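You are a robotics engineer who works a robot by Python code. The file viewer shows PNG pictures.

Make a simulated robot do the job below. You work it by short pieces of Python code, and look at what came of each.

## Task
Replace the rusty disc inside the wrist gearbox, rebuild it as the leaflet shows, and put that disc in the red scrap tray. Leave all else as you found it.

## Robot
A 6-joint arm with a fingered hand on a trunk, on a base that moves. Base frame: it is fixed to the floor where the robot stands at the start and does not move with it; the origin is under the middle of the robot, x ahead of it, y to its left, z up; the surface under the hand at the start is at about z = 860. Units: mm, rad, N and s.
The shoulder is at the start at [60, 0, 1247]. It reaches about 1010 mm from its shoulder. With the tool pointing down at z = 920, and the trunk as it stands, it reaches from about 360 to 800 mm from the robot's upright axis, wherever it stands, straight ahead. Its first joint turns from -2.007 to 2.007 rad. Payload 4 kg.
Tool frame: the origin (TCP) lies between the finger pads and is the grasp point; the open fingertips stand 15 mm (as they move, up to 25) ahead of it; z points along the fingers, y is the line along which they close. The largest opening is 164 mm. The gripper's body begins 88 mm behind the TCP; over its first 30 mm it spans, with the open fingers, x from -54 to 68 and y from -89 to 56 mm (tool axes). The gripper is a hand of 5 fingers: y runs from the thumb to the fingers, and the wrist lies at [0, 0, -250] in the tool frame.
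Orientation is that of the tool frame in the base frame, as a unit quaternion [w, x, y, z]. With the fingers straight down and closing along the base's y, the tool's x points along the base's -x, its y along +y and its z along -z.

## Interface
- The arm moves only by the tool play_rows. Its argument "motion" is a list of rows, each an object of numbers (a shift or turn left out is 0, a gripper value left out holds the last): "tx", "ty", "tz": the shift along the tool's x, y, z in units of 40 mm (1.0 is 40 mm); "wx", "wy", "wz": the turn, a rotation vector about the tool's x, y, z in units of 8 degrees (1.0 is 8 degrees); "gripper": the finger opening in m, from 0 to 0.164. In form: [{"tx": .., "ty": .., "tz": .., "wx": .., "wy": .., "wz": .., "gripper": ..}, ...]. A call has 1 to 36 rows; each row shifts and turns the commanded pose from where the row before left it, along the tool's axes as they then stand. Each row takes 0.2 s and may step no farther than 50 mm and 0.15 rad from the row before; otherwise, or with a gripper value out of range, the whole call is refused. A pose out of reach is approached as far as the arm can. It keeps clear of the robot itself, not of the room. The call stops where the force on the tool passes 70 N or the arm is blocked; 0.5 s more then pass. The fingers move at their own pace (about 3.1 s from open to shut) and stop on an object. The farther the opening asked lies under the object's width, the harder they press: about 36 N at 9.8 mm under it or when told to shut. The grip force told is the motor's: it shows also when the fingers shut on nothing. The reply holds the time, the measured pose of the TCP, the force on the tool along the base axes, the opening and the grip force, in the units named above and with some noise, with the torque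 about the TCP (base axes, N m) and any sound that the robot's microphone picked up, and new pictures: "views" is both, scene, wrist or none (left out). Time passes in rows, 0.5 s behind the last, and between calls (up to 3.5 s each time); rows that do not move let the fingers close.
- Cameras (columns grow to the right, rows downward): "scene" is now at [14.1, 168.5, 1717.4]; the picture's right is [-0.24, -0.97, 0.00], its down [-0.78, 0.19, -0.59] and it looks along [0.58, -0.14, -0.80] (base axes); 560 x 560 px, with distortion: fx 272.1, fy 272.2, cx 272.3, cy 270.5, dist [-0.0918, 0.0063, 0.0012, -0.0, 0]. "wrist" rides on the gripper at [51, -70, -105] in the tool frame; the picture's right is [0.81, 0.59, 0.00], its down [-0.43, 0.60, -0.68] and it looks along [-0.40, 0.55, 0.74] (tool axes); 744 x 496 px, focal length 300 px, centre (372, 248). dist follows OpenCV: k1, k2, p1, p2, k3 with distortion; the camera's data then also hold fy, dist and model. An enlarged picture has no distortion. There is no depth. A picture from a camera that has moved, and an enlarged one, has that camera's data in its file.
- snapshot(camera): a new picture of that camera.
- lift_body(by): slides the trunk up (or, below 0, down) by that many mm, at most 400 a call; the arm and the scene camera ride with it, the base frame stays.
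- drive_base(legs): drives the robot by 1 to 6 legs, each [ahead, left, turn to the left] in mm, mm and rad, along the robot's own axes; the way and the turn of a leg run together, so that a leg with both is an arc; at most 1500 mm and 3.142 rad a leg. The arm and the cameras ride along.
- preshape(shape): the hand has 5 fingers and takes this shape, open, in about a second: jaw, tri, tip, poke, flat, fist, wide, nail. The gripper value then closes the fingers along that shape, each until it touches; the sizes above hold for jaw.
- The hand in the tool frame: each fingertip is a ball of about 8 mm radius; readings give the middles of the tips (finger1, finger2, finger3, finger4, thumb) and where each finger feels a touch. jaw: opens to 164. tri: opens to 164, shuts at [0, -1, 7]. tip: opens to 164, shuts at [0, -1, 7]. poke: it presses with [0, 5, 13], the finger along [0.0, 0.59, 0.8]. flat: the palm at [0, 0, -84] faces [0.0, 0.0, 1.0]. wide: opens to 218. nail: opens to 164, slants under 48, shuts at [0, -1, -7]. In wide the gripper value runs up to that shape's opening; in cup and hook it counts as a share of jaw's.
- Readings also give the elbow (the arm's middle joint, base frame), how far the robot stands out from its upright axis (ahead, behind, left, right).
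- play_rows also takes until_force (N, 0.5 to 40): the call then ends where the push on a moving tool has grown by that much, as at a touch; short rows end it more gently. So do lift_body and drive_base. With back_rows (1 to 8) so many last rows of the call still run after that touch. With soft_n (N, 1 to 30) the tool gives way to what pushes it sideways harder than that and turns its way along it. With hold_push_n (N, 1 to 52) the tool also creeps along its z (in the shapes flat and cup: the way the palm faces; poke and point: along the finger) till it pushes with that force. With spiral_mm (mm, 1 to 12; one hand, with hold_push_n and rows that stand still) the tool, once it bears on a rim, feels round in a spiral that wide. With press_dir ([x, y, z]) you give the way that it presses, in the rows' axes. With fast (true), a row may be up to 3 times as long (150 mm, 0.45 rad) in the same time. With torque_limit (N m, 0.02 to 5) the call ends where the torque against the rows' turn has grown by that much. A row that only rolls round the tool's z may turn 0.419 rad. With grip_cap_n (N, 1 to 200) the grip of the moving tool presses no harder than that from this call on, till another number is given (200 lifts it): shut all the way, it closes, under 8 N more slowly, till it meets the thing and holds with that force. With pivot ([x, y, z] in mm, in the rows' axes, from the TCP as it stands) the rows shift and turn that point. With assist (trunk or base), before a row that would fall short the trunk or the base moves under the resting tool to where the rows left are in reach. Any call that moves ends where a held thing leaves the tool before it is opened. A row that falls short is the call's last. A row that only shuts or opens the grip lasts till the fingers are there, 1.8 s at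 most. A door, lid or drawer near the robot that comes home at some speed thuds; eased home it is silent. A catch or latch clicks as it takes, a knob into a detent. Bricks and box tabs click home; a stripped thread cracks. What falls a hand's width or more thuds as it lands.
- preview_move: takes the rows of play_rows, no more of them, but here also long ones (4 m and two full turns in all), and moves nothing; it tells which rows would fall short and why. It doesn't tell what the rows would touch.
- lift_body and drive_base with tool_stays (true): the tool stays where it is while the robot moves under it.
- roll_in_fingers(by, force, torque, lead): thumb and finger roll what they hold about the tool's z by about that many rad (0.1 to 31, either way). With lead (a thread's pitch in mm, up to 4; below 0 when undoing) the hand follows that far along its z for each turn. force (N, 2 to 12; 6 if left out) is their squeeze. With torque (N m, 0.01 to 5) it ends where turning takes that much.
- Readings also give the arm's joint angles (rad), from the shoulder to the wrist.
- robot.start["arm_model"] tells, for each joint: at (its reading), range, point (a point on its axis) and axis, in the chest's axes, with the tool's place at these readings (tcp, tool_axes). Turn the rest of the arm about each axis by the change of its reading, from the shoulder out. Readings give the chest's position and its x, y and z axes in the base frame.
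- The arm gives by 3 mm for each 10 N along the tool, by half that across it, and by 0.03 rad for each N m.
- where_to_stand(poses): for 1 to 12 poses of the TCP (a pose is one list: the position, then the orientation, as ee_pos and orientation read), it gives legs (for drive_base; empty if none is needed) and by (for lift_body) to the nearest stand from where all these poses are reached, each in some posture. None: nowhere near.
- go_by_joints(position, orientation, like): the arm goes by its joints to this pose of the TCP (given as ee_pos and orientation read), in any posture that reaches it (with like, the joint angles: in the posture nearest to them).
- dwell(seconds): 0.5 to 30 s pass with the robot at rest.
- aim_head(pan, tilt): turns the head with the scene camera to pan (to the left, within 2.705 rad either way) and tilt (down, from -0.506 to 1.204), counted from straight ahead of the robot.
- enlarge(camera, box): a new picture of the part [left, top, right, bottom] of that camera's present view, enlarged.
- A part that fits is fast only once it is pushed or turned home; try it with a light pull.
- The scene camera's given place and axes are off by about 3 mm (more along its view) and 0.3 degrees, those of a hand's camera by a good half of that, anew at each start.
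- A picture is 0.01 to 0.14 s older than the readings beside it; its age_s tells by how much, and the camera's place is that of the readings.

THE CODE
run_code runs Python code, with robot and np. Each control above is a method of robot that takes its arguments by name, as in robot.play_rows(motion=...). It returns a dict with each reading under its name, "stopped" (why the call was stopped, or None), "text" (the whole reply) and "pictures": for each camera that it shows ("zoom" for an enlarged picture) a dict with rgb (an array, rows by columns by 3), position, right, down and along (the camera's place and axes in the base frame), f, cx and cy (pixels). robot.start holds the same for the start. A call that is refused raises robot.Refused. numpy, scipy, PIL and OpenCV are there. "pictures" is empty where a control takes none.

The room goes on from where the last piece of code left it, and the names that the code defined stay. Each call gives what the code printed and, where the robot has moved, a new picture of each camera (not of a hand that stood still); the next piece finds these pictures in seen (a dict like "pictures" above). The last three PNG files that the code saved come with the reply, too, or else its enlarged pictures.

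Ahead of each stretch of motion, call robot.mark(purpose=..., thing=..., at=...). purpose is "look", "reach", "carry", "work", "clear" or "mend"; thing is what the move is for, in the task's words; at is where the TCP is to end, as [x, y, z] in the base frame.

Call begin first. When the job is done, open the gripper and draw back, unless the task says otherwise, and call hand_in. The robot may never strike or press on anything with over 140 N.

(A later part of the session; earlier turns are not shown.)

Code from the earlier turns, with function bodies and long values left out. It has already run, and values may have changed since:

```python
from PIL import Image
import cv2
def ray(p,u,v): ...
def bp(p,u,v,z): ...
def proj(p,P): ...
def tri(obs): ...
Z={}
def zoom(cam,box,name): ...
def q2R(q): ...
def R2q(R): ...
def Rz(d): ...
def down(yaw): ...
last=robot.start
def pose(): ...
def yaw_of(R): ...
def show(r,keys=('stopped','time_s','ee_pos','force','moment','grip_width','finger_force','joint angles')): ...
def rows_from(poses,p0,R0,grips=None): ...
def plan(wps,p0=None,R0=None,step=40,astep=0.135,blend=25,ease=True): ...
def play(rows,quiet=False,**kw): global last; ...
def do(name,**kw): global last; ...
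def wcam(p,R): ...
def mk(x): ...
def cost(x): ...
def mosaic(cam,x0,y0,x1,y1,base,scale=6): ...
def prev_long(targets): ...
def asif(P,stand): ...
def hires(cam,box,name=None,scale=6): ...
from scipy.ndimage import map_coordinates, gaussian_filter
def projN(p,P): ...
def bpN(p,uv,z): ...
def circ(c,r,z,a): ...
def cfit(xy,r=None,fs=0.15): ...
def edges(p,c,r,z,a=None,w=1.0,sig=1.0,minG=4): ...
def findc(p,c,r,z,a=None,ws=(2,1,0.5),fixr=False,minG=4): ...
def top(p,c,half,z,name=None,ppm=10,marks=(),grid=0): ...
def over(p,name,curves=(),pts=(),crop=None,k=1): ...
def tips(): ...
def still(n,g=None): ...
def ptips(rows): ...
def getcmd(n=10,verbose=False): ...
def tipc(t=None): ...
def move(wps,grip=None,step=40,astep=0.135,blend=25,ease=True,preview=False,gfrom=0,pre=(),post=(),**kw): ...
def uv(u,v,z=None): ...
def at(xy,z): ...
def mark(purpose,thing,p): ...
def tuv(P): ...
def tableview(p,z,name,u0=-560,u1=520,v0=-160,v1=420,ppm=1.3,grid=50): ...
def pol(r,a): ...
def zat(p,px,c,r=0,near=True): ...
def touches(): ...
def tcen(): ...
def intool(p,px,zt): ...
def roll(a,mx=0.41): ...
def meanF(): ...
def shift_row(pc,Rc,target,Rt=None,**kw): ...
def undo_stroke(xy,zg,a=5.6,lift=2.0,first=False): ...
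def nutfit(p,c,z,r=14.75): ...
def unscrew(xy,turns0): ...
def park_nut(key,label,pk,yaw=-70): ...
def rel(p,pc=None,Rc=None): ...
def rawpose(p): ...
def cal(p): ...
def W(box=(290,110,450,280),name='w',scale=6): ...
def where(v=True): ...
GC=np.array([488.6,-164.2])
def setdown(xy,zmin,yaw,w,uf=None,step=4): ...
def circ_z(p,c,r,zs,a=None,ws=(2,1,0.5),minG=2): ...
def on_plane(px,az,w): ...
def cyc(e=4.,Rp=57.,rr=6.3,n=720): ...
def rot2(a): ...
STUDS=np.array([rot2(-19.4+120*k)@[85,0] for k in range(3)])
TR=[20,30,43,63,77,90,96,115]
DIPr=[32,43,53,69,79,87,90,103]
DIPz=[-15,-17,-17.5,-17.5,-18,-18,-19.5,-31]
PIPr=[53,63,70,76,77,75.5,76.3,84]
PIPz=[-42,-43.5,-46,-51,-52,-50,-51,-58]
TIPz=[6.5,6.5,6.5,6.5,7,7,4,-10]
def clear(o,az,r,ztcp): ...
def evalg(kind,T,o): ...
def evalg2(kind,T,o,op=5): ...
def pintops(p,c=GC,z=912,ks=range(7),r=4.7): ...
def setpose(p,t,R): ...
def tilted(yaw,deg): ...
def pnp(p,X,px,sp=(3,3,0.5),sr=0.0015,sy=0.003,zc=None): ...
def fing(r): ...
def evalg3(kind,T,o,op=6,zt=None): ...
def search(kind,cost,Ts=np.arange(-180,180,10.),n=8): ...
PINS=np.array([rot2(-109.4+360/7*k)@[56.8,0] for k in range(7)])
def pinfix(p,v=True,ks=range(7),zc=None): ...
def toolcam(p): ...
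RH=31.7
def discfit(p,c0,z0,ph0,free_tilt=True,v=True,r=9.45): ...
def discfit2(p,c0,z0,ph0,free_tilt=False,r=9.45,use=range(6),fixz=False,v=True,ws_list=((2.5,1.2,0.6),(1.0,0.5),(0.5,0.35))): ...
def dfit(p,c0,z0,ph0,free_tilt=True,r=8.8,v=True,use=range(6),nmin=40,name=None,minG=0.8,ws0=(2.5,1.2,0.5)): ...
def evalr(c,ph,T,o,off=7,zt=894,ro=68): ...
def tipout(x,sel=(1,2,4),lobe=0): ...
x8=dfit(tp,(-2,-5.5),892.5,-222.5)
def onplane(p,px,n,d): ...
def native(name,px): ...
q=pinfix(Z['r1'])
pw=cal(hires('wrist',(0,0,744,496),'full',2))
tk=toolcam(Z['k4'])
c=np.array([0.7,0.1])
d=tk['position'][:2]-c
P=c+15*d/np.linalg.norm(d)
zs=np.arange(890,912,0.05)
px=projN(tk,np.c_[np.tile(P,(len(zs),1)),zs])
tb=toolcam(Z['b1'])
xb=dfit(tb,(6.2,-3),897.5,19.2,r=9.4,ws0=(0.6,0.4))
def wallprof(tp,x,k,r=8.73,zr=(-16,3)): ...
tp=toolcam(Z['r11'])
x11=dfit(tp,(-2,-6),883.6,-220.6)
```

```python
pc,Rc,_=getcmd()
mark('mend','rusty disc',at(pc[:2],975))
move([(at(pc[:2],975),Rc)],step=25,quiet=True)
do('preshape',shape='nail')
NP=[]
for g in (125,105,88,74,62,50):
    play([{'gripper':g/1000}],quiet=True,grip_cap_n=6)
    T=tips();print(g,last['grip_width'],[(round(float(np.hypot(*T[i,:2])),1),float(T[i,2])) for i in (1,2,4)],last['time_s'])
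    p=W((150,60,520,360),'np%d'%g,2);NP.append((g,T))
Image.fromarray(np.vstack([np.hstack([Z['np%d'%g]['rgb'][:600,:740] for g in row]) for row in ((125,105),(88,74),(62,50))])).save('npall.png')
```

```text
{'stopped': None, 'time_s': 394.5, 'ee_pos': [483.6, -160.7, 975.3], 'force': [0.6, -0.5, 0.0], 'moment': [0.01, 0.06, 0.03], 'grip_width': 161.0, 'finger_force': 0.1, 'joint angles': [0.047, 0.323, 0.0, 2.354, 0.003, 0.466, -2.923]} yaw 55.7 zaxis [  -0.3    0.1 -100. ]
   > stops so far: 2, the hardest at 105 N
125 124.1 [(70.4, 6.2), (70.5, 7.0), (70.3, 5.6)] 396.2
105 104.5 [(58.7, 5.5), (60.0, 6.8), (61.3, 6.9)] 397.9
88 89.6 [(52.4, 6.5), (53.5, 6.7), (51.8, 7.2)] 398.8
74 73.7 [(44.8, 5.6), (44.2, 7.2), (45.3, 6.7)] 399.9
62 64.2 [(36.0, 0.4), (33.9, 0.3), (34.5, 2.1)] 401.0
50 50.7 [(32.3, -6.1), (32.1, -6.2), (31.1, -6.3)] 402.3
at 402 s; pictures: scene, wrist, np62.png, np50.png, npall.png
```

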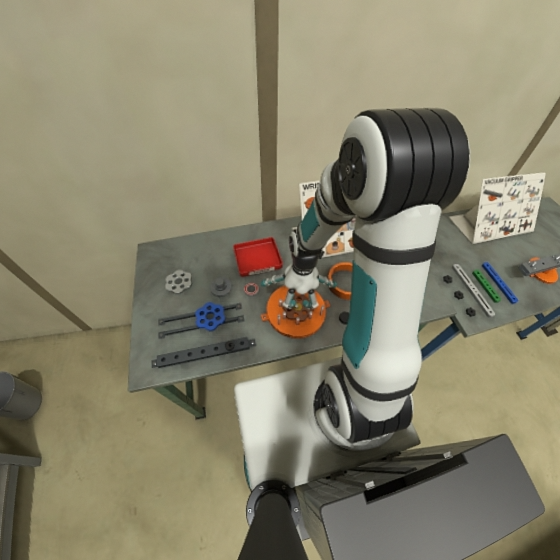

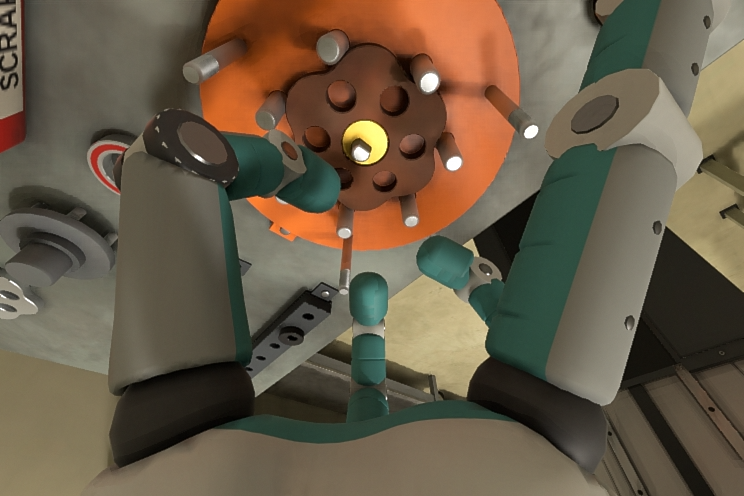

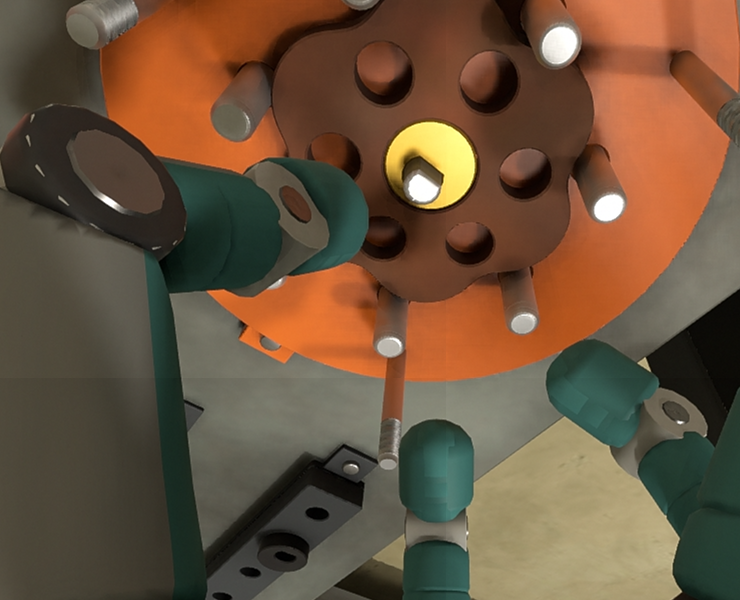

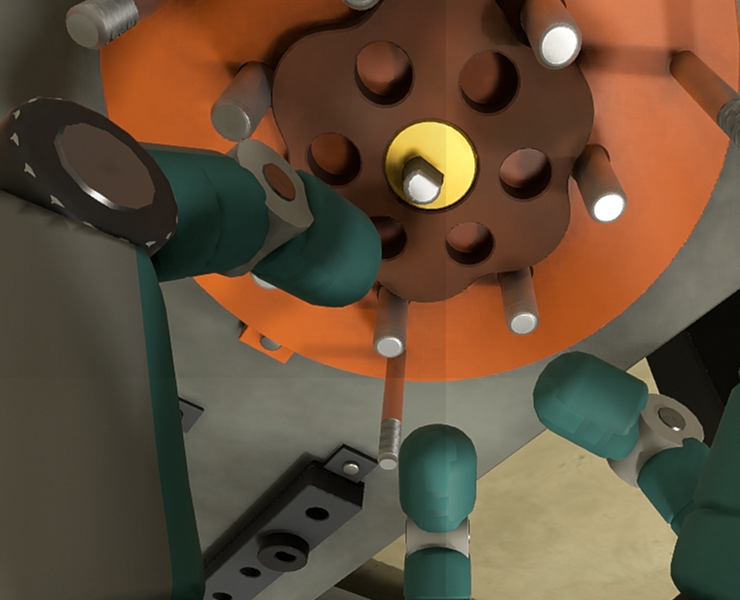

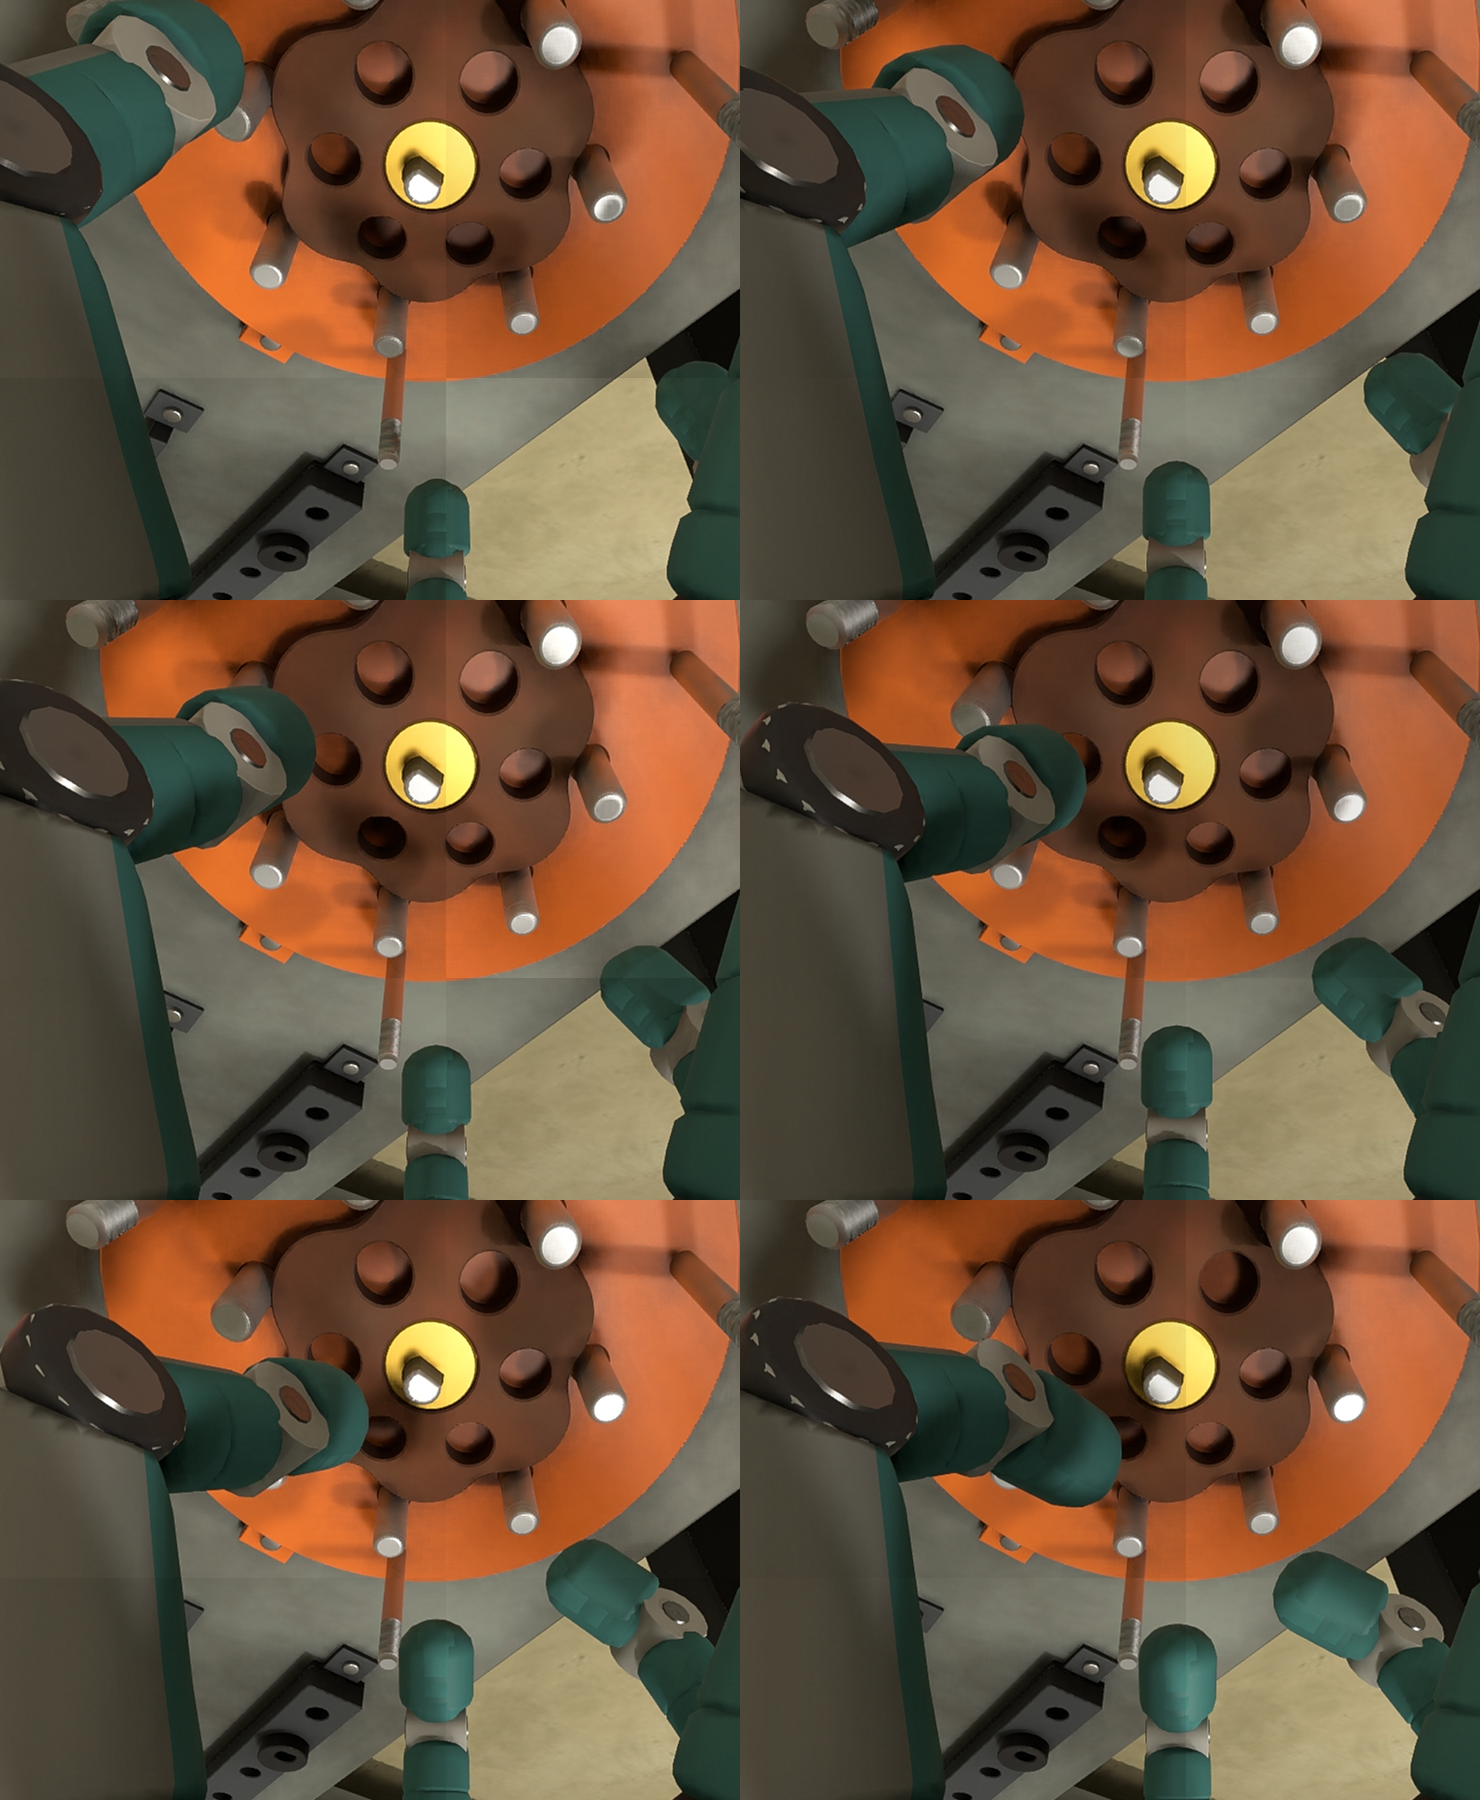

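```python
P0,N0=cyc(n=1440)
def outl(c,ph): return (P0@rot2(ph).T+c),(N0@rot2(ph).T)
def sdist(P,w): return -cv2.pointPolygonTest(P.astype(np.float32),(float(w[0]),float(w[1])),True)
def segd(A,B,X):
    d=B-A;s=np.clip(((X-A)@d)/(d@d),0,1);return np.linalg.norm(A+s[:,None]*d-X,axis=1)
def evalA(c,ph,T,o,v=True,rt=89,rf=32.5):
    P,N=outl(c,ph);res={}
    e=[rot2(az)[:,0] for az in (T,T+144,T-144)]
    gap=[sdist(P,o+e[0]*(rt+1.0)),sdist(P,o+e[1]*rf),sdist(P,o+e[2]*rf)]
    rs=[];ang=[];pts=[]
    for ee in e:
        n=np.array([-ee[1],ee[0]]);d=P-o;l=d@n;m=np.where((d@ee>0)&(np.sign(l)!=np.sign(np.roll(l,-1))))[0][0]
        rs.append(d[m]@ee);ang.append(np.degrees(np.arctan2(N[m]@n,N[m]@ee)));pts.append(P[m])
    pin=[segd(o+ee*r,o+ee*90,PINS).min()-6-w for ee,r,w in zip(e,rs,(9.8,8.3,8.3))]
    stud=[segd(o+ee*r,o+ee*92,STUDS).min()-4-11 for ee,r in zip(e,rs)]
    lam=np.linalg.solve(np.r_[np.array(pts).T,[[1,1,1]]],np.r_[c,1])
    if v: print('T %.1f o'%T,np.round(o,1),'gap',np.round(gap,1),'r',np.round(rs,1),'ang',np.round(ang,0),'pin',np.round(pin,1),'stud',np.round(stud,0),'load',np.round(lam,2))
    return gap,rs,ang,pin
c0=np.array([-0.9,-3.9])
for ph in (-164.9,-170):
    print('disc',ph)
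    for T in (-86,-83.7,-81,-78):
        for lat in (-1.5,0,1.5):
            ax=rot2(T+180)[:,0];n=rot2(T+180)[:,1]
            o=PINS[4]-29.5*ax+lat*n
            evalA(c0,ph,T,o)
print(PINS[4])
```

```text
disc -164.9
T -86.0 o [-2.7 27.1] gap [ 5.5 13.8  6.2] r [84.4 18.7 26.2] ang [-16.   1. -13.] pin [6.5 4.3 1.9] stud [53. 26. 11.] load [0.48 0.29 0.23]
T -86.0 o [-4.2 27. ] gap [ 5.8 12.9  6.9] r [83.8 19.6 25.5] ang [-20.  -2. -10.] pin [4.9 3.  3.1] stud [51. 25. 13.] load [0.48 0.34 0.18]
T -86.0 o [-5.7 26.9] gap [ 6.3 11.9  7.6] r [83.3 20.5 24.8] ang [-24.  -3.  -7.] pin [3.4 1.8 4.3] stud [50. 23. 14.] load [0.48 0.38 0.14]
T -83.7 o [-1.5 27.3] gap [ 4.7 14.5  5.5] r [85.3 17.9 26.8] ang [ -6.  -2. -15.] pin [8.4 4.3 2. ] stud [57. 25. 12.] load [0.48 0.21 0.31]
T -83.7 o [-3.  27.1] gap [ 4.9 13.6  6.1] r [85.1 18.9 26.3] ang [-10.  -4. -12.] pin [9.7 3.  3.2] stud [56. 24. 14.] load [0.48 0.25 0.27]
T -83.7 o [-4.5 27. ] gap [ 5.1 12.6  6.8] r [84.8 19.9 25.6] ang [-14.  -6.  -9.] pin [8.2 1.8 4.4] stud [54. 23. 15.] load [0.48 0.3  0.22]
T -81.0 o [-0.2 27.6] gap [ 4.6 15.4  4.7] r [85.4 17.  27.7] ang [  5.  -3. -17.] pin [3.2 4.3 2.1] stud [58. 24. 14.] load [0.49 0.1  0.41]
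T -81.0 o [-1.6 27.3] gap [ 4.5 14.3  5.2] r [85.5 18.  27.1] ang [  2.  -6. -14.] pin [4.6 3.  3.3] stud [59. 23. 15.] load [0.48 0.15 0.37]
T -81.0 o [-3.1 27.1] gap [ 4.5 13.3  5.9] r [85.5 19.1 26.5] ang [ -2.  -8. -11.] pin [6.1 1.8 4.6] stud [60. 22. 16.] load [0.48 0.2  0.32]
T -78.0 o [ 1.4 27.9] gap [ 5.6 16.2  3.7] r [84.2 16.  28.5] ang [ 18.  -5. -20.] pin [-2.9  4.3  2.3] stud [52. 23. 15.] load [ 0.5  -0.02  0.51]
T -78.0 o [-0.1 27.6] gap [ 5.3 15.1  4.3] r [84.6 17.1 28.1] ang [ 14.  -9. -17.] pin [-1.3  3.   3.5] stud [53. 22. 16.] load [0.49 0.04 0.47]
T -78.0 o [-1.6 27.3] gap [ 5.  14.   4.9] r [85.  18.2 27.5] ang [ 10. -11. -14.] pin [0.2 1.8 4.8] stud [55. 21. 17.] load [0.49 0.09 0.42]
disc -170
T -86.0 o [-2.7 27.1] gap [ 4.6 11.8  7.2] r [85.4 20.6 25.3] ang [-8. -8. -6.] pin [6.8 4.3 1.8] stud [53. 26. 11.] load [0.48 0.27 0.25]
T -86.0 o [-4.2 27. ] gap [ 4.8 10.8  8. ] r [85.1 21.7 24.5] ang [-12.  -6.  -3.] pin [5.3 3.  3.1] stud [51. 25. 13.] load [0.48 0.32 0.2 ]
T -86.0 o [-5.7 26.9] gap [5.1 9.8 8.9] r [84.8 22.7 23.6] ang [-16.  -4.   0.] pin [3.7 1.8 4.3] stud [50. 23. 14.] load [0.48 0.36 0.16]
T -83.7 o [-1.5 27.3] gap [ 4.3 12.5  6.5] r [85.7 19.9 25.9] ang [  1. -10.  -8.] pin [8.5 4.3 1.9] stud [57. 25. 12.] load [0.48 0.19 0.33]
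T -83.7 o [-3.  27.1] gap [ 4.3 11.4  7.3] r [85.7 20.9 25.2] ang [-2. -9. -5.] pin [9.9 3.  3.1] stud [56. 24. 14.] load [0.48 0.24 0.29]
T -83.7 o [-4.5 27. ] gap [ 4.4 10.5  8.1] r [85.6 22.  24.4] ang [-6. -6. -2.] pin [8.4 1.8 4.3] stud [54. 23. 15.] load [0.48 0.28 0.24]
T -81.0 o [-0.2 27.6] gap [ 4.8 13.3  5.7] r [85.1 19.  26.7] ang [ 13. -13. -11.] pin [3.1 4.3 1.9] stud [58. 24. 14.] load [0.49 0.09 0.42]
T -81.0 o [-1.6 27.3] gap [ 4.6 12.2  6.4] r [85.4 20.1 26. ] ang [  9. -12.  -7.] pin [4.6 3.  3.2] stud [59. 23. 15.] load [0.48 0.14 0.38]
T -81.0 o [-3.1 27.1] gap [ 4.4 11.2  7.2] r [85.6 21.2 25.3] ang [ 5. -9. -4.] pin [6.1 1.8 4.4] stud [60. 22. 16.] load [0.48 0.19 0.33]
T -78.0 o [ 1.4 27.9] gap [ 6.5 14.1  4.8] r [83.  17.9 27.6] ang [ 27. -16. -13.] pin [-3.2  4.3  2.1] stud [51. 23. 15.] load [ 0.51 -0.03  0.52]
T -78.0 o [-0.1 27.6] gap [ 6.  13.   5.5] r [83.7 19.1 26.9] ang [ 22. -15. -10.] pin [-1.6  3.   3.3] stud [53. 22. 16.] load [0.5  0.02 0.48]
T -78.0 o [-1.6 27.3] gap [ 5.6 12.   6.2] r [84.3 20.3 26.2] ang [ 18. -13.  -7.] pin [0.  1.8 4.5] stud [55. 21. 17.] load [0.49 0.08 0.44]
[-6.25 56.46]
at 402 s; pictures: none, as the robot has not moved
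```

```python
TA=-83.7;YA=TA+90;eT=rot2(TA)[:,0]
hole=GC+c0+31.5*rot2(-104.9)[:,0]
tH=hole-91*eT;print(hole-GC,tH-GC)
mark('mend','rusty disc',at(tH,899))
wps=[(at(tH,975),down(YA))]
move(wps,grip=164,step=22,astep=0.1,grip_cap_n=6)
print(last['grip_width'])
play([{'gripper':0.164}],quiet=True) if last['grip_width']<158 else None
move([(at(tH,917),down(YA))],step=20,until_force=6)
print(tips())
p=W((100,0,520,330),'h1',3)
```

```text
[ -9.   -34.34] [-18.99  56.11]
{'stopped': None, 'time_s': 404.8, 'ee_pos': [470.1, -107.3, 976.5], 'force': [0.5, -0.6, 0.4], 'moment': [0.02, -0.03, -0.01], 'grip_width': 164.1, 'finger_force': 0.0, 'joint angles': [-0.086, 0.265, 0.0, 2.445, 0.002, 0.428, -1.929]} yaw 6.2 zaxis [   0.    0. -100.]
   > joints allow a turn about the tool's z of: [4.887, -1.047]
   > stops so far: 2, the hardest at 105 N
164.1
{'stopped': None, 'time_s': 407.5, 'ee_pos': [470.2, -107.0, 917.2], 'force': [0.6, -0.7, 0.2], 'moment': [0.04, -0.02, 0.04], 'grip_width': 164.1, 'finger_force': 0.0, 'joint angles': [-0.084, 0.45, 0.0, 2.421, 0.005, 0.269, -1.936]} yaw 6.4 zaxis [   0.2    0.  -100. ]
   > joints allow a turn about the tool's z of: [4.887, -1.047]
   > stops so far: 2, the hardest at 105 N
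[[ 112.6  -36.9  -11.2]
 [  52.7   73.4    7.2]
 [ -52.9   73.     7.1]
 [-111.9  -36.1  -10.7]
 [   0.1  -89.9    7.2]]
at 408 s; pictures: scene, wrist, h1.png
```

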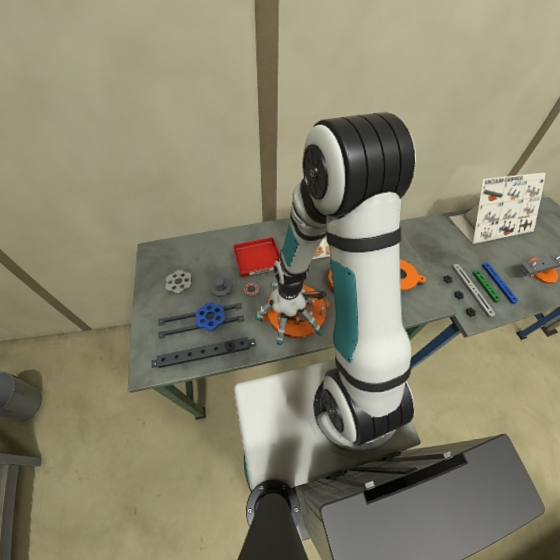

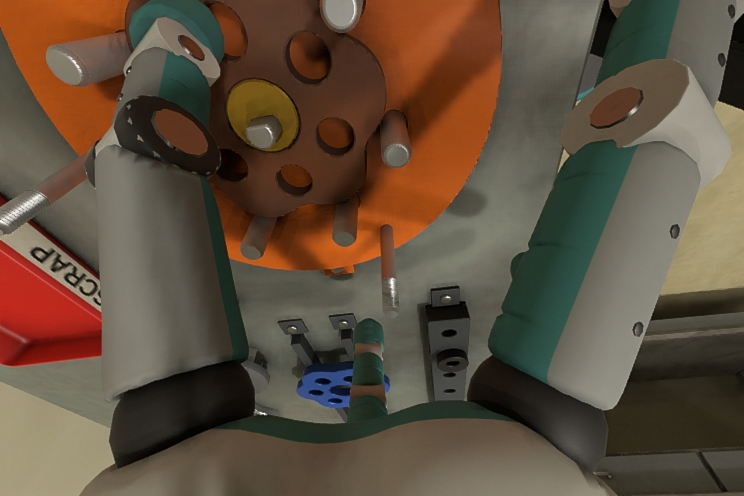

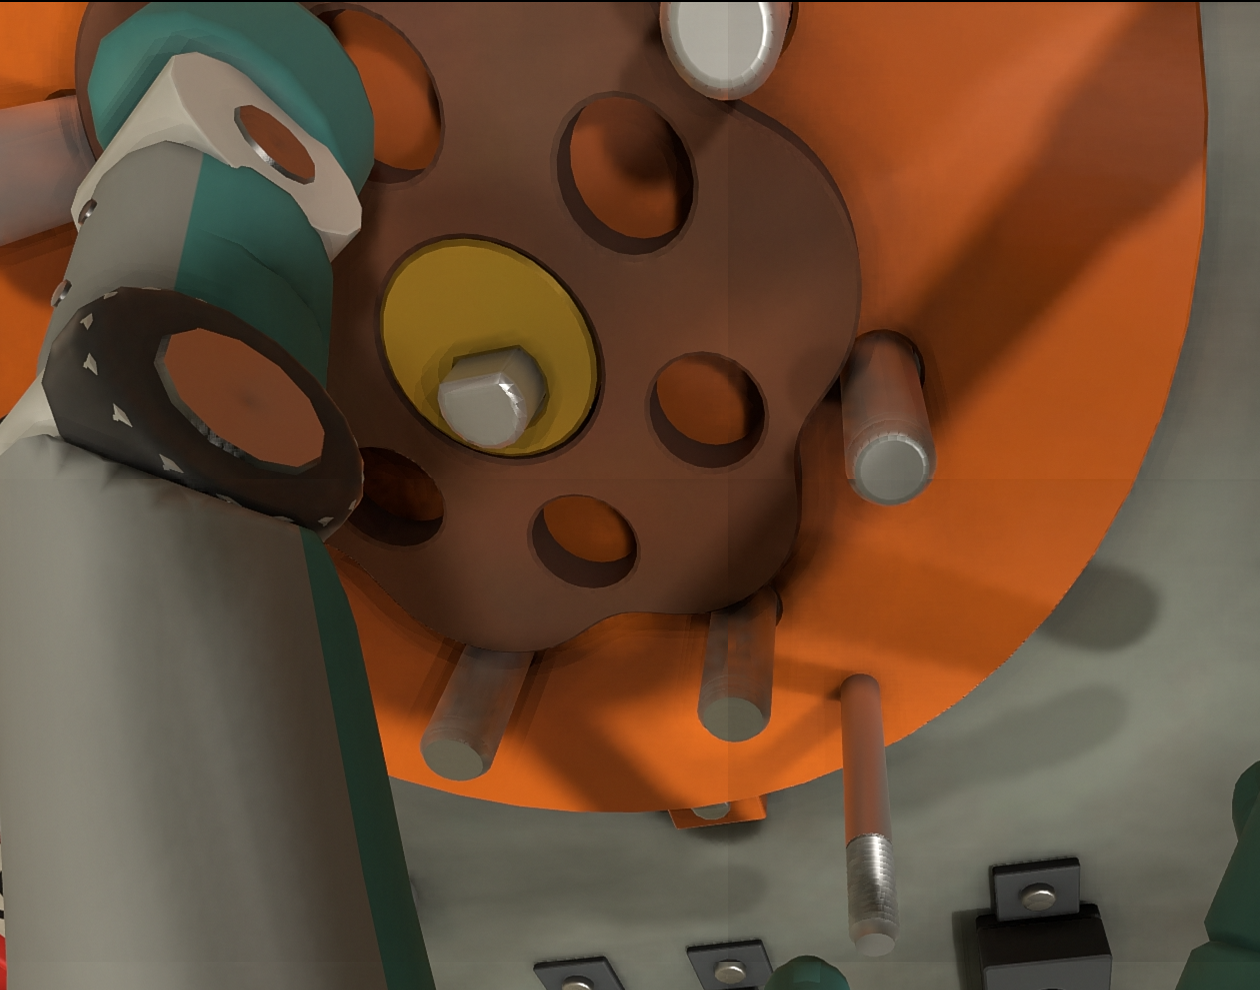

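```python
qa=pinfix(Z['k1']);qb=pinfix(Z['r1'])
for RH in (31.7,31.5,31.3,31.1):
    xa=dfit(qa,GC+[-0.5,-4],889.5,-170,free_tilt=False,v=False);xb=dfit(qb,GC+[-0.5,-4],889.5,-170,free_tilt=False,v=False)
    print(RH,xa[:2]-GC,xa[2],xb[:2]-GC,xb[2],xb[6])
RH=31.35
tp=toolcam(Z['h1'])
cg=rot2(-6.3)@(GC+c0-tH)
x=dfit(tp,cg,890.5-917+900,-171.2,free_tilt=False,use=(0,4,5,3),nmin=35,name='h1o',ws0=(3,1.5,0.6))
print('expected',cg,'hole',x[:2]+RH*rot2(x[3]+60)[:,0])
```

```text
pinfix n=5 rms 0.11 [ 489.09 -161.78  934.22] rel [0.49 2.42] yaw -47.35 tilt [-0.12  0.55] moved [-0.65 -0.97 -0.91]
pinfix n=6 rms 0.15 [ 481.94 -163.58  935.59] rel [-6.66  0.62] yaw 55.38 tilt [-0.08  0.27] moved [ 0.07 -1.54 -1.61]
31.7 [-0.1 -4.1] 888.841524971573 [-0.88 -3.73] 889.2077112826138 8.726122484858863
31.5 [-0.66 -4.11] 889.794016215354 [-0.74 -4.24] 890.168459512707 8.671250210365768
31.3 [-1.21 -4.13] 890.7498496215906 [-0.61 -4.75] 891.12951600996 8.616202458589694
31.1 [-1.77 -4.14] 891.706388937708 [-0.47 -5.26] 892.0901761447883 8.561245361773647
disc [  11.03  -60.43  872.88 -171.31   -0.     -0.      8.63] n [(0, 72), (4, 69), (5, 59), (3, 52)] med 0.028
expected [ 11.39 -61.63] hole [ -0.37 -89.63]
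at 408 s; pictures: h1o.png
```

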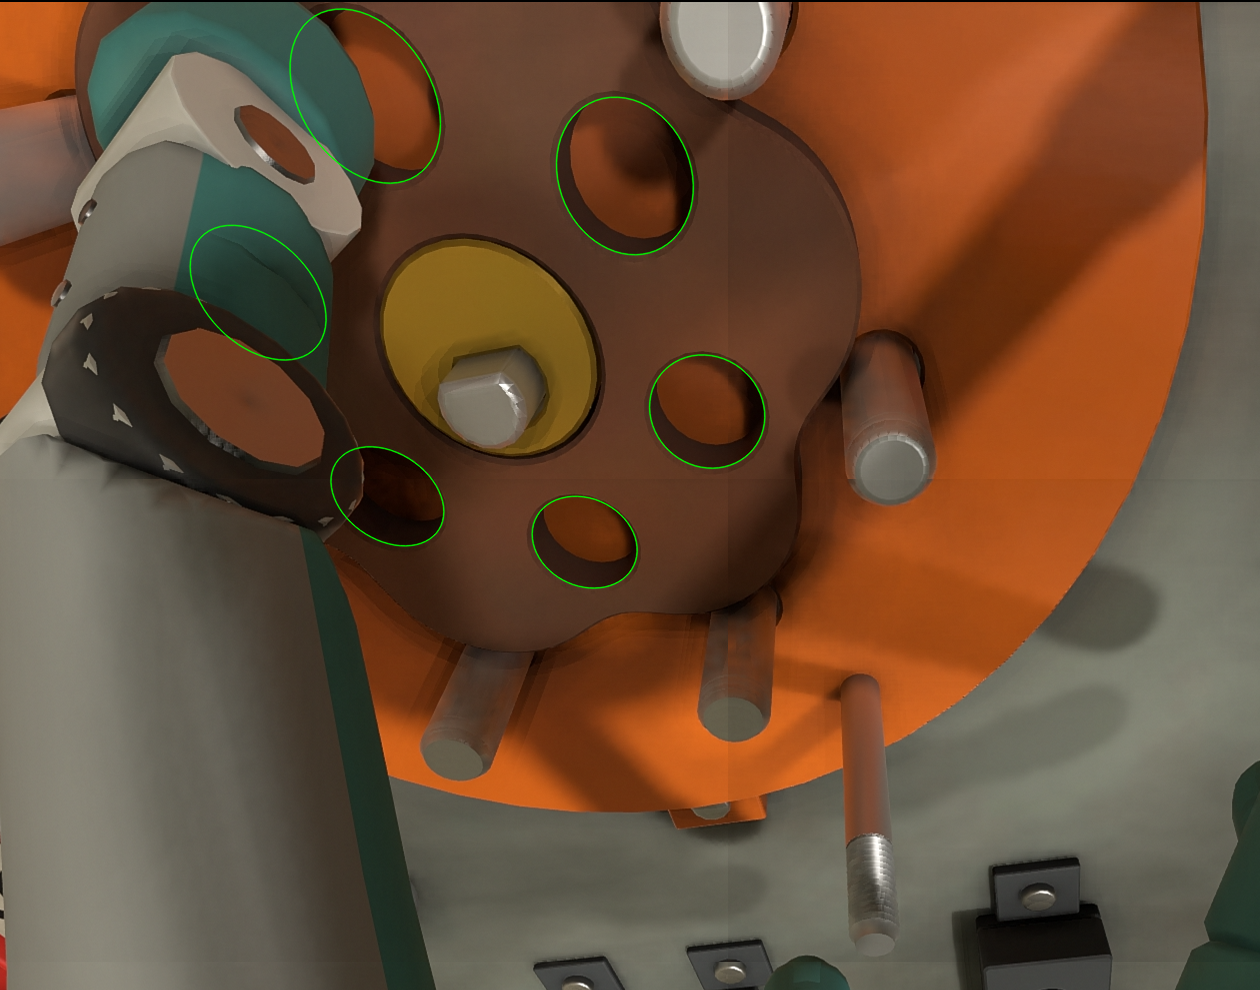

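```python
RH=31.5;c0=np.array([-0.7,-4.15])
dT=rot2(164)[:,0]
mark('mend','rusty disc',at(tH+5*dT,900))
move([(at(tH,903),down(YA)),(at(tH,899.5),down(YA))],step=5,blend=0,until_force=4)
pc,Rc,_=getcmd()
move([(pc+np.r_[4.5*dT,0],down(YA))],step=1.8,until_force=7,post=still(1))
p=W((100,0,520,330),'h2',3)
x=dfit(toolcam(p),(14,-61),890-pc[2]+900,-174,free_tilt=False,use=(0,4,5,3),nmin=35,name='h2o',ws0=(3,1.5,0.6))
print(x[3]+yaw_of(p['true'][1]))
```

```text
{'stopped': "stopped in row 5: the force on the tool changed by as much as was asked; the commanded pose now lies on the row's line, as far along as the tool got", 'time_s': 409.1, 'ee_pos': [470.2, -107.2, 904.4], 'force': [-0.5, 0.4, 0.0], 'moment': [0.01, 0.01, 0.0], 'grip_width': 163.9, 'finger_force': 0.1, 'joint angles': [-0.086, 0.494, 0.0, 2.412, 0.0, 0.234, -1.929]} yaw 6.4 zaxis [   0.2   -0.2 -100. ]
   > joints allow a turn about the tool's z of: [4.887, -1.047]
   > stops so far: 2, the hardest at 105 N
   > stopped in row 5: the force on the tool changed by as much as was asked; the commanded pose now lies on the row's line, as far along as the tool got
{'stopped': None, 'time_s': 410.5, 'ee_pos': [465.8, -107.7, 903.6], 'force': [0.6, 1.1, 1.6], 'moment': [-0.09, -0.02, 0.07], 'grip_width': 163.9, 'finger_force': 0.1, 'joint angles': [-0.086, 0.489, 0.0, 2.424, 0.0, 0.225, -1.93]} yaw 6.4 zaxis [   0.2   -0.2 -100. ]
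   > touch: [-, -, -, -, [5.3, -96.8, 13.0]]
   > joints allow a turn about the tool's z of: [4.887, -1.047]
   > stops so far: 2, the hardest at 105 N
disc [  14.9   -62.37  885.59 -171.49   -0.     -0.      8.68] n [(0, 71), (4, 71), (5, 61), (3, 40)] med 0.024
-164.9558463113576
at 411 s; pictures: scene, wrist, h2.png, h2o.png
```

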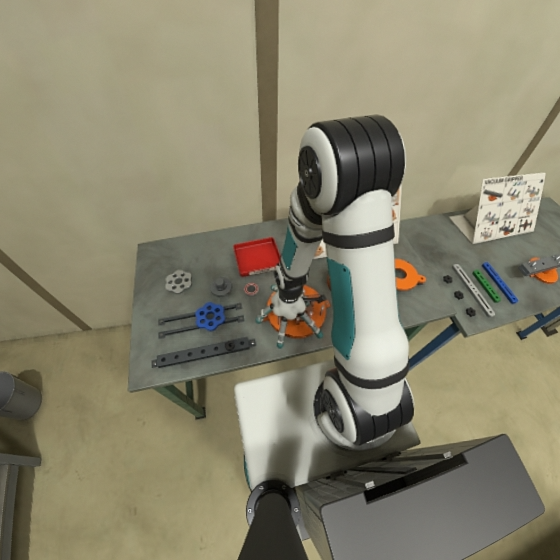

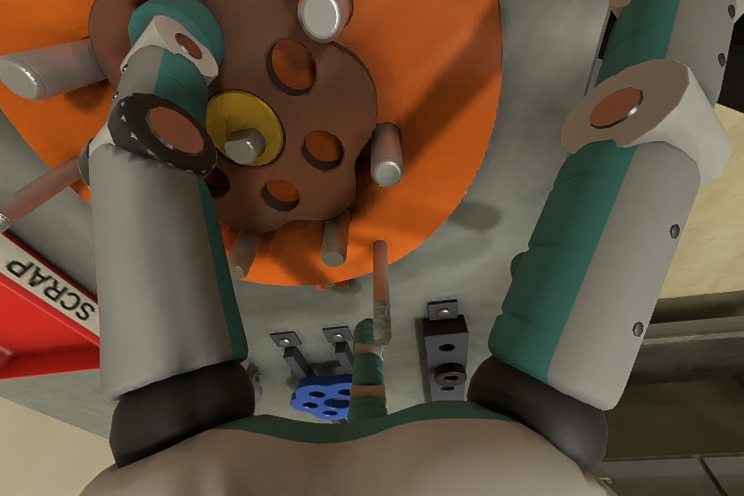

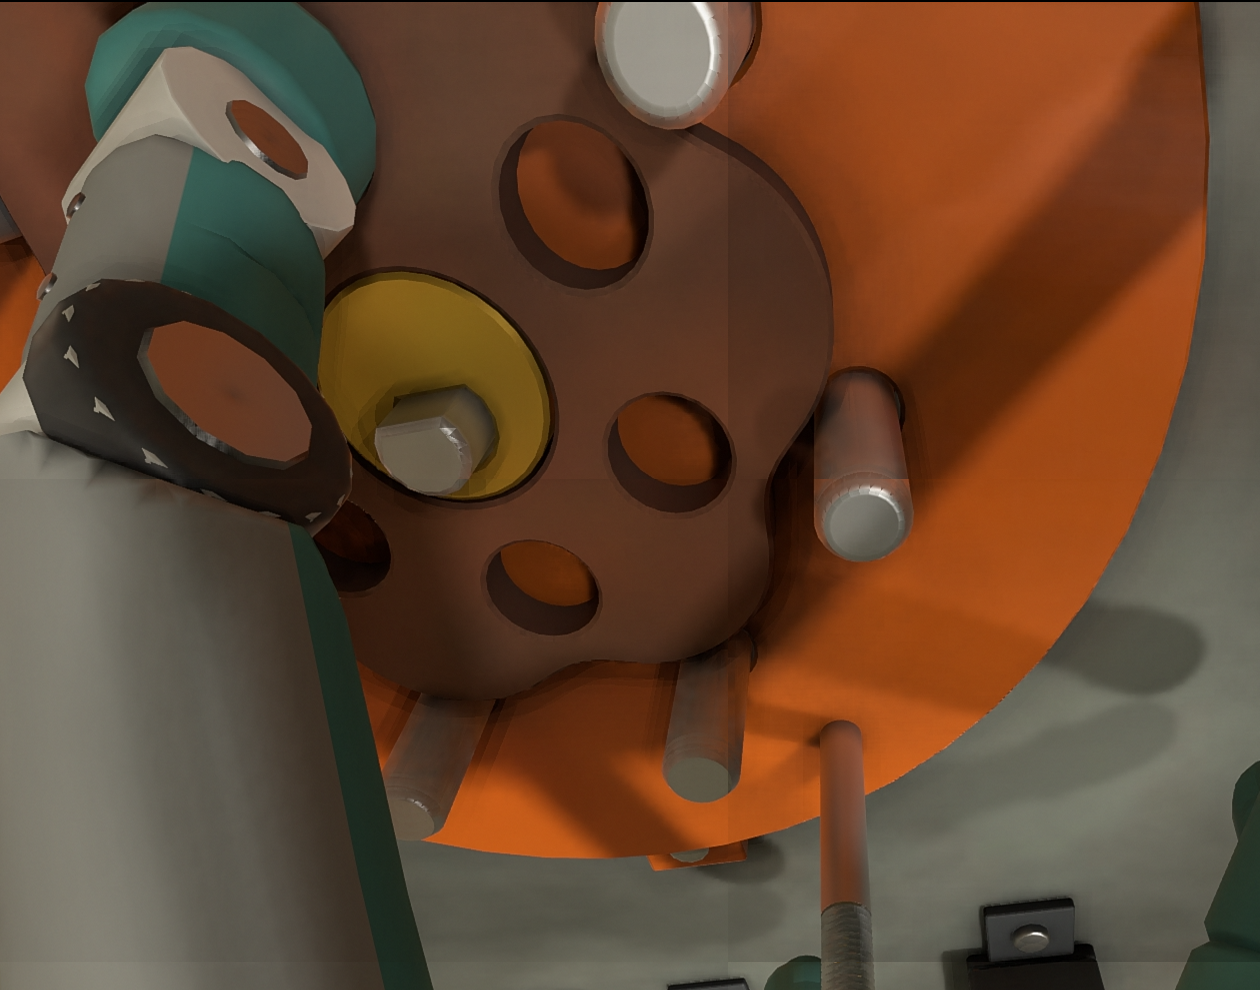

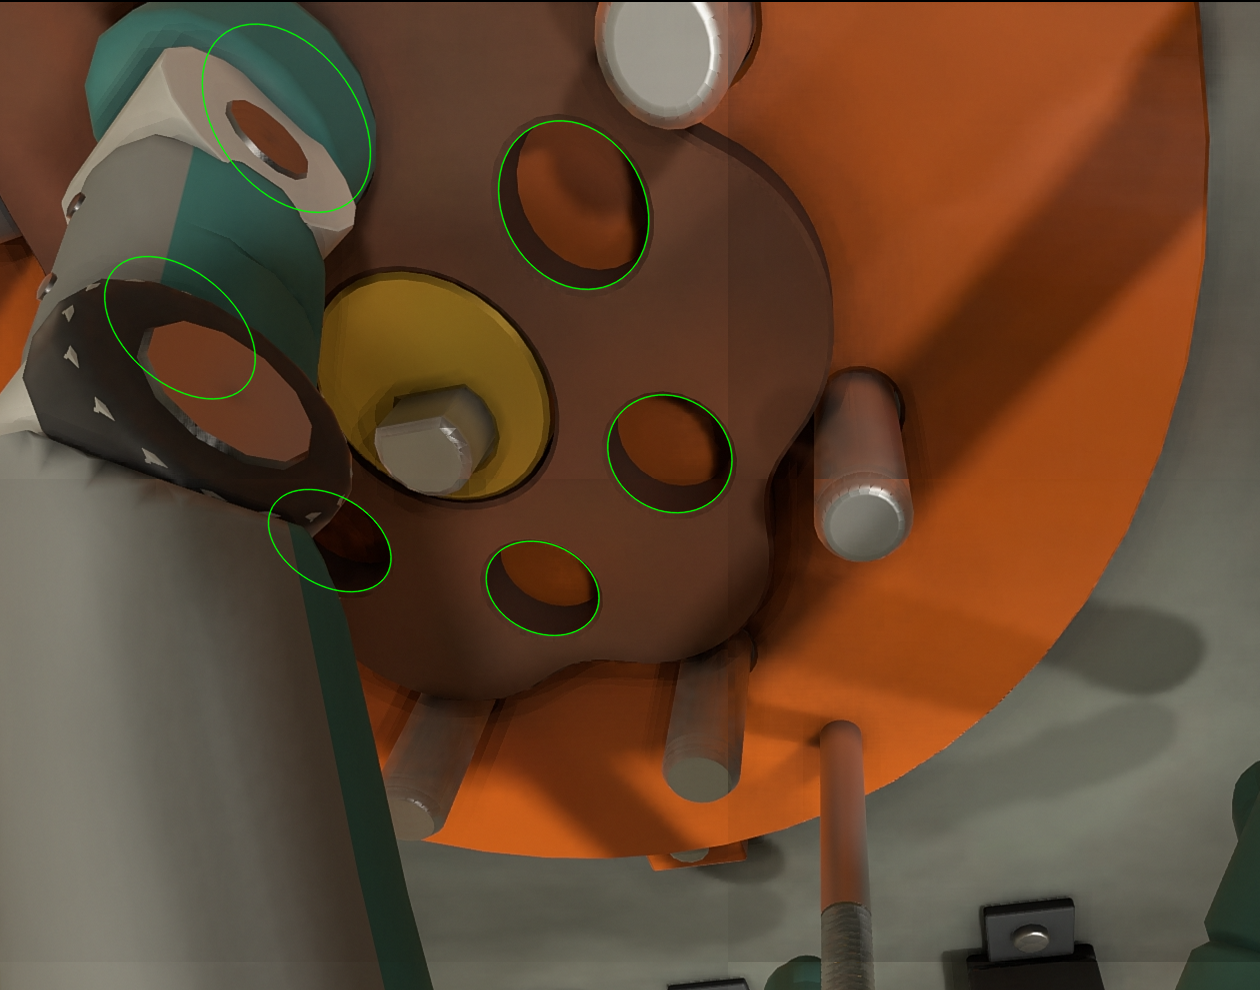

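```python
def capfit(name,px0,half=60):
    p=Z[name];im=p['rgb'].astype(int);x0,y0=px0
    sub=im[max(0,y0-half):y0+half,max(0,x0-half):x0+half]
    return sub
D={'r2':((83,160),68),'r4':((93,177),68),'r7':((162,240),59.2),'r8':((156,236),61.4),'r9':((181,263),56.7),'r5':((182,262),58.4),'r10':((217,297),52.2),'b1':((186,187),59.4),'b3':((113,112),68.5),'np105':((213,117),61.3),'np88':((250,147),51.8),'np74':((282,177),45.3),'np62':((295,203),34.5),'np50':((281,182),31.1),'h1':((275,143),89.9)}
for k,(px,r) in D.items():
    P=onplane(toolcam(Z[k]),px,np.array([-1.,0,0]),9.0);print(k,'tip r',r,'DIP r %.1f z %.1f'%(-P[1],900-P[2]),'diff %.1f'%(-P[1]-r))
```

```text
r2 tip r 68 DIP r 71.1 z -16.3 diff 3.1
r4 tip r 68 DIP r 70.0 z -17.0 diff 2.0
r7 tip r 59.2 DIP r 64.2 z -16.0 diff 5.0
r8 tip r 61.4 DIP r 64.7 z -16.3 diff 3.3
r9 tip r 56.7 DIP r 62.3 z -16.4 diff 5.6
r5 tip r 58.4 DIP r 62.3 z -16.1 diff 3.9
r10 tip r 52.2 DIP r 59.0 z -15.9 diff 6.8
b1 tip r 59.4 DIP r 63.5 z -16.3 diff 4.1
b3 tip r 68.5 DIP r 72.0 z -16.5 diff 3.5
np105 tip r 61.3 DIP r 65.2 z -17.2 diff 3.9
np88 tip r 51.8 DIP r 58.9 z -15.2 diff 7.1
np74 tip r 45.3 DIP r 52.5 z -14.3 diff 7.2
np62 tip r 34.5 DIP r 48.8 z -17.4 diff 14.3
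np50 tip r 31.1 DIP r 52.3 z -15.8 diff 21.2
h1 tip r 89.9 DIP r 86.2 z -15.9 diff -3.7
at 411 s; pictures: none, as the robot has not moved
```

```python
from scipy.optimize import linprog,minimize
def theta(r): return np.interp(r,[44,52,59,68,77,90],[19,16,12,8,3,-8])
def evalB(c,ph,T,o,v=True,pins=None):
    pins=PINS if pins is None else pins
    P,N=outl(c,ph);e=[rot2(az)[:,0] for az in (T,T+144,T-144)]
    rs=[];ang=[];pts=[];ns=[];r1=[]
    for ee,off in zip(e,(2.5,1.5,1.5)):
        n=np.array([-ee[1],ee[0]]);out=[]
        for of in (off,8):
            d=P+of*N-o;l=d@n;mm=np.where((d@ee>0)&(np.sign(l)!=np.sign(np.roll(l,-1))))[0]
            if len(mm)==0: return None
            m=mm[np.argmax(d[mm]@ee)];out.append((m,d[m]@ee))
        m=out[0][0];rs.append(out[0][1]);r1.append(out[1][1]);pts.append(P[m])
        w=np.exp(-(np.linalg.norm(P-P[m],axis=1)/4)**2);nn=(N*w[:,None]).sum(0);nn/=np.linalg.norm(nn);ns.append(nn)
        ang.append(np.degrees(np.arctan2(nn@n,nn@ee)))
    rs=np.array(rs);pts=np.array(pts);ns=np.array(ns)
    span=rs[0]+0.809*rs[1:].mean();tilt=np.degrees(np.arctan(14.8/span))
    ro=min(90,max(r1[1:])+3)
    pin=[segd(o+e[0]*rs[0],o+e[0]*ro,pins).min()-6-9.3];stud=[segd(o+e[0]*rs[0],o+e[0]*max(ro,76),STUDS).min()-4-11]
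    for i in (1,2):
        tip=o+e[i]*rs[i];top=tip+e[i]*23*np.tan(np.radians(theta(rs[i])))+e[0]*23*np.tan(np.radians(tilt))
        pin.append(min(segd(tip,o+e[i]*ro,pins).min(),segd(tip,top,pins).min())-6-8.3)
        stud.append(segd(o+e[i]*min(rs[i],70),o+e[i]*ro,STUDS).min()-4-10)
    for az in (T+72,T-72): stud.append(segd(o+rot2(az)[:,0]*76,o+rot2(az)[:,0]*118,STUDS).min()-4-10)
    lam=np.linalg.solve(np.r_[pts.T,[[1,1,1]]],np.r_[c,1])
    # least friction for an in-plane balance, and the normal forces then
    tg=np.c_[-ns[:,1],ns[:,0]];cr=lambda p,f:p[0]*f[1]-p[1]*f[0]
    A=np.array([np.r_[ns[:,0],tg[:,0]],np.r_[ns[:,1],tg[:,1]],[cr(pts[i]-c,ns[i])/50 for i in range(3)]+[cr(pts[i]-c,tg[i])/50 for i in range(3)],[1,0,0,0,0,0]])
    Wt=np.diag([30,30,30,1,1,1.]);f=Wt@np.linalg.lstsq(A@Wt,[0,0,0,1],rcond=None)[0]
    mu=np.abs(f[3:]/f[:3]).max() if f[:3].min()>0 else 9
    th=theta(rs[1:])-0.809*tilt
    r=dict(rs=rs,r1=np.array(r1),ang=np.array(ang),pin=np.array(pin),stud=np.array(stud),lam=lam,N=f[:3],mu=mu,th=th,tilt=tilt,pts=pts)
    if v: print('T %.1f o'%T,np.round(o,1),'r',np.round(rs),'touch',np.round(r1),'ang',np.round(ang),'pin',np.round(pin,1),'stud',np.round(stud),'load',np.round(lam,2),'N',np.round(f[:3],2),'mu %.2f'%mu,'th',np.round(th),'tilt %.1f'%tilt)
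    return r
def costB(r):
    if r is None: return 1e3
    pos=lambda x:np.maximum(x,0)
    return (pos(3-r['pin'])**2).sum()+(pos(3-r['stud'])**2).sum()+pos(r['r1'][0]-33)**2+pos(13-r['rs'][0])**2+(pos(r['r1'][1:]-88)**2).sum()+(min(r['mu'],2)*12)**2+(pos(np.abs(r['ang'])-35)**2).sum()*0.05+(pos(-r['th']-2)**2).sum()*0.15+(pos(r['th']-4)**2).sum()*0.3
def searchB(c,ph,pins=None,n=6):
    out=[]
    for T in np.arange(-180,180,6.):
        for lat in (-12,0,12):
            st=np.r_[T,c+28*rot2(T)[:,0]+lat*rot2(T)[:,1]]
            if costB(evalB(c,ph,st[0],st[1:],False,pins))>450: continue
            s=minimize(lambda x:costB(evalB(c,ph,x[0],x[1:],False,pins)),st,method='Nelder-Mead',options=dict(maxfev=120,initial_simplex=st+np.array([[0,0,0],[3,0,0],[0,3,0],[0,0,3]])))
            out.append((s.fun,s.x))
    out.sort(key=lambda a:a[0]);sel=[]
    for fv,x in out:
        if all(np.abs(x-y).max()>4 for y in sel):
            sel.append(x);print('%.1f'%fv,end=' ');evalB(c,ph,x[0],x[1:],True,pins)
            if len(sel)>=n: break
    return sel
import time
t0=time.time();S1=searchB(c0,-170);print(time.time()-t0)
```

```text
3.9 T 55.8 o [ 1.1 19.3] r [27. 58. 79.] touch [33. 65. 86.] ang [16. -1. -6.] pin [5.4 2.9 9. ] stud [35. 34. 54. 16. 10.] load [0.45 0.17 0.38] N [1.   0.25 0.88] mu 0.01 th [ 4. -7.] tilt 10.1
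3.9 T 84.4 o [13.  14.9] r [27. 79. 58.] touch [33. 86. 65.] ang [-17.   6.   1.] pin [7.9 8.4 2.9] stud [20.  5. 22. 42. 46.] load [0.45 0.38 0.17] N [1.   0.88 0.25] mu 0.01 th [-7.  4.] tilt 10.1
5.4 T 137.1 o [-9.1 18.6] r [28. 80. 57.] touch [33. 86. 63.] ang [10. -9. -1.] pin [2.6 8.2 2.8] stud [28. 55. 22. 24. 25.] load [0.43 0.38 0.19] N [1.   0.44 0.82] mu 0.01 th [-8.  5.] tilt 10.1
5.8 T -118.5 o [-22.7 -23.2] r [28. 77. 58.] touch [33. 85. 68.] ang [  4. -33.  41.] pin [2.7 2.7 1.7] stud [ 7. 35. 13. 57. 42.] load [0.36 0.41 0.23] N [1.   1.67 1.69] mu 0.03 th [-5.  4.] tilt 10.2
5.8 T 4.8 o [20.7  8.5] r [28. 57. 80.] touch [33. 63. 87.] ang [-12.  -1.  12.] pin [2.6 2.7 5.5] stud [27. 31.  4. 40. 31.] load [0.42 0.2  0.38] N [1.   0.87 0.42] mu 0.01 th [ 5. -8.] tilt 10.1
6.9 T -47.6 o [ 24.  -15.1] r [28. 56. 80.] touch [34. 63. 87.] ang [-11. -17.  27.] pin [2.4 6.3 2.4] stud [18. 17. 43. 32. 43.] load [0.39 0.22 0.39] N [1.   1.05 0.72] mu 0.05 th [ 5. -7.] tilt 10.1
19.48302388191223
at 411 s; pictures: none, as the robot has not moved
```

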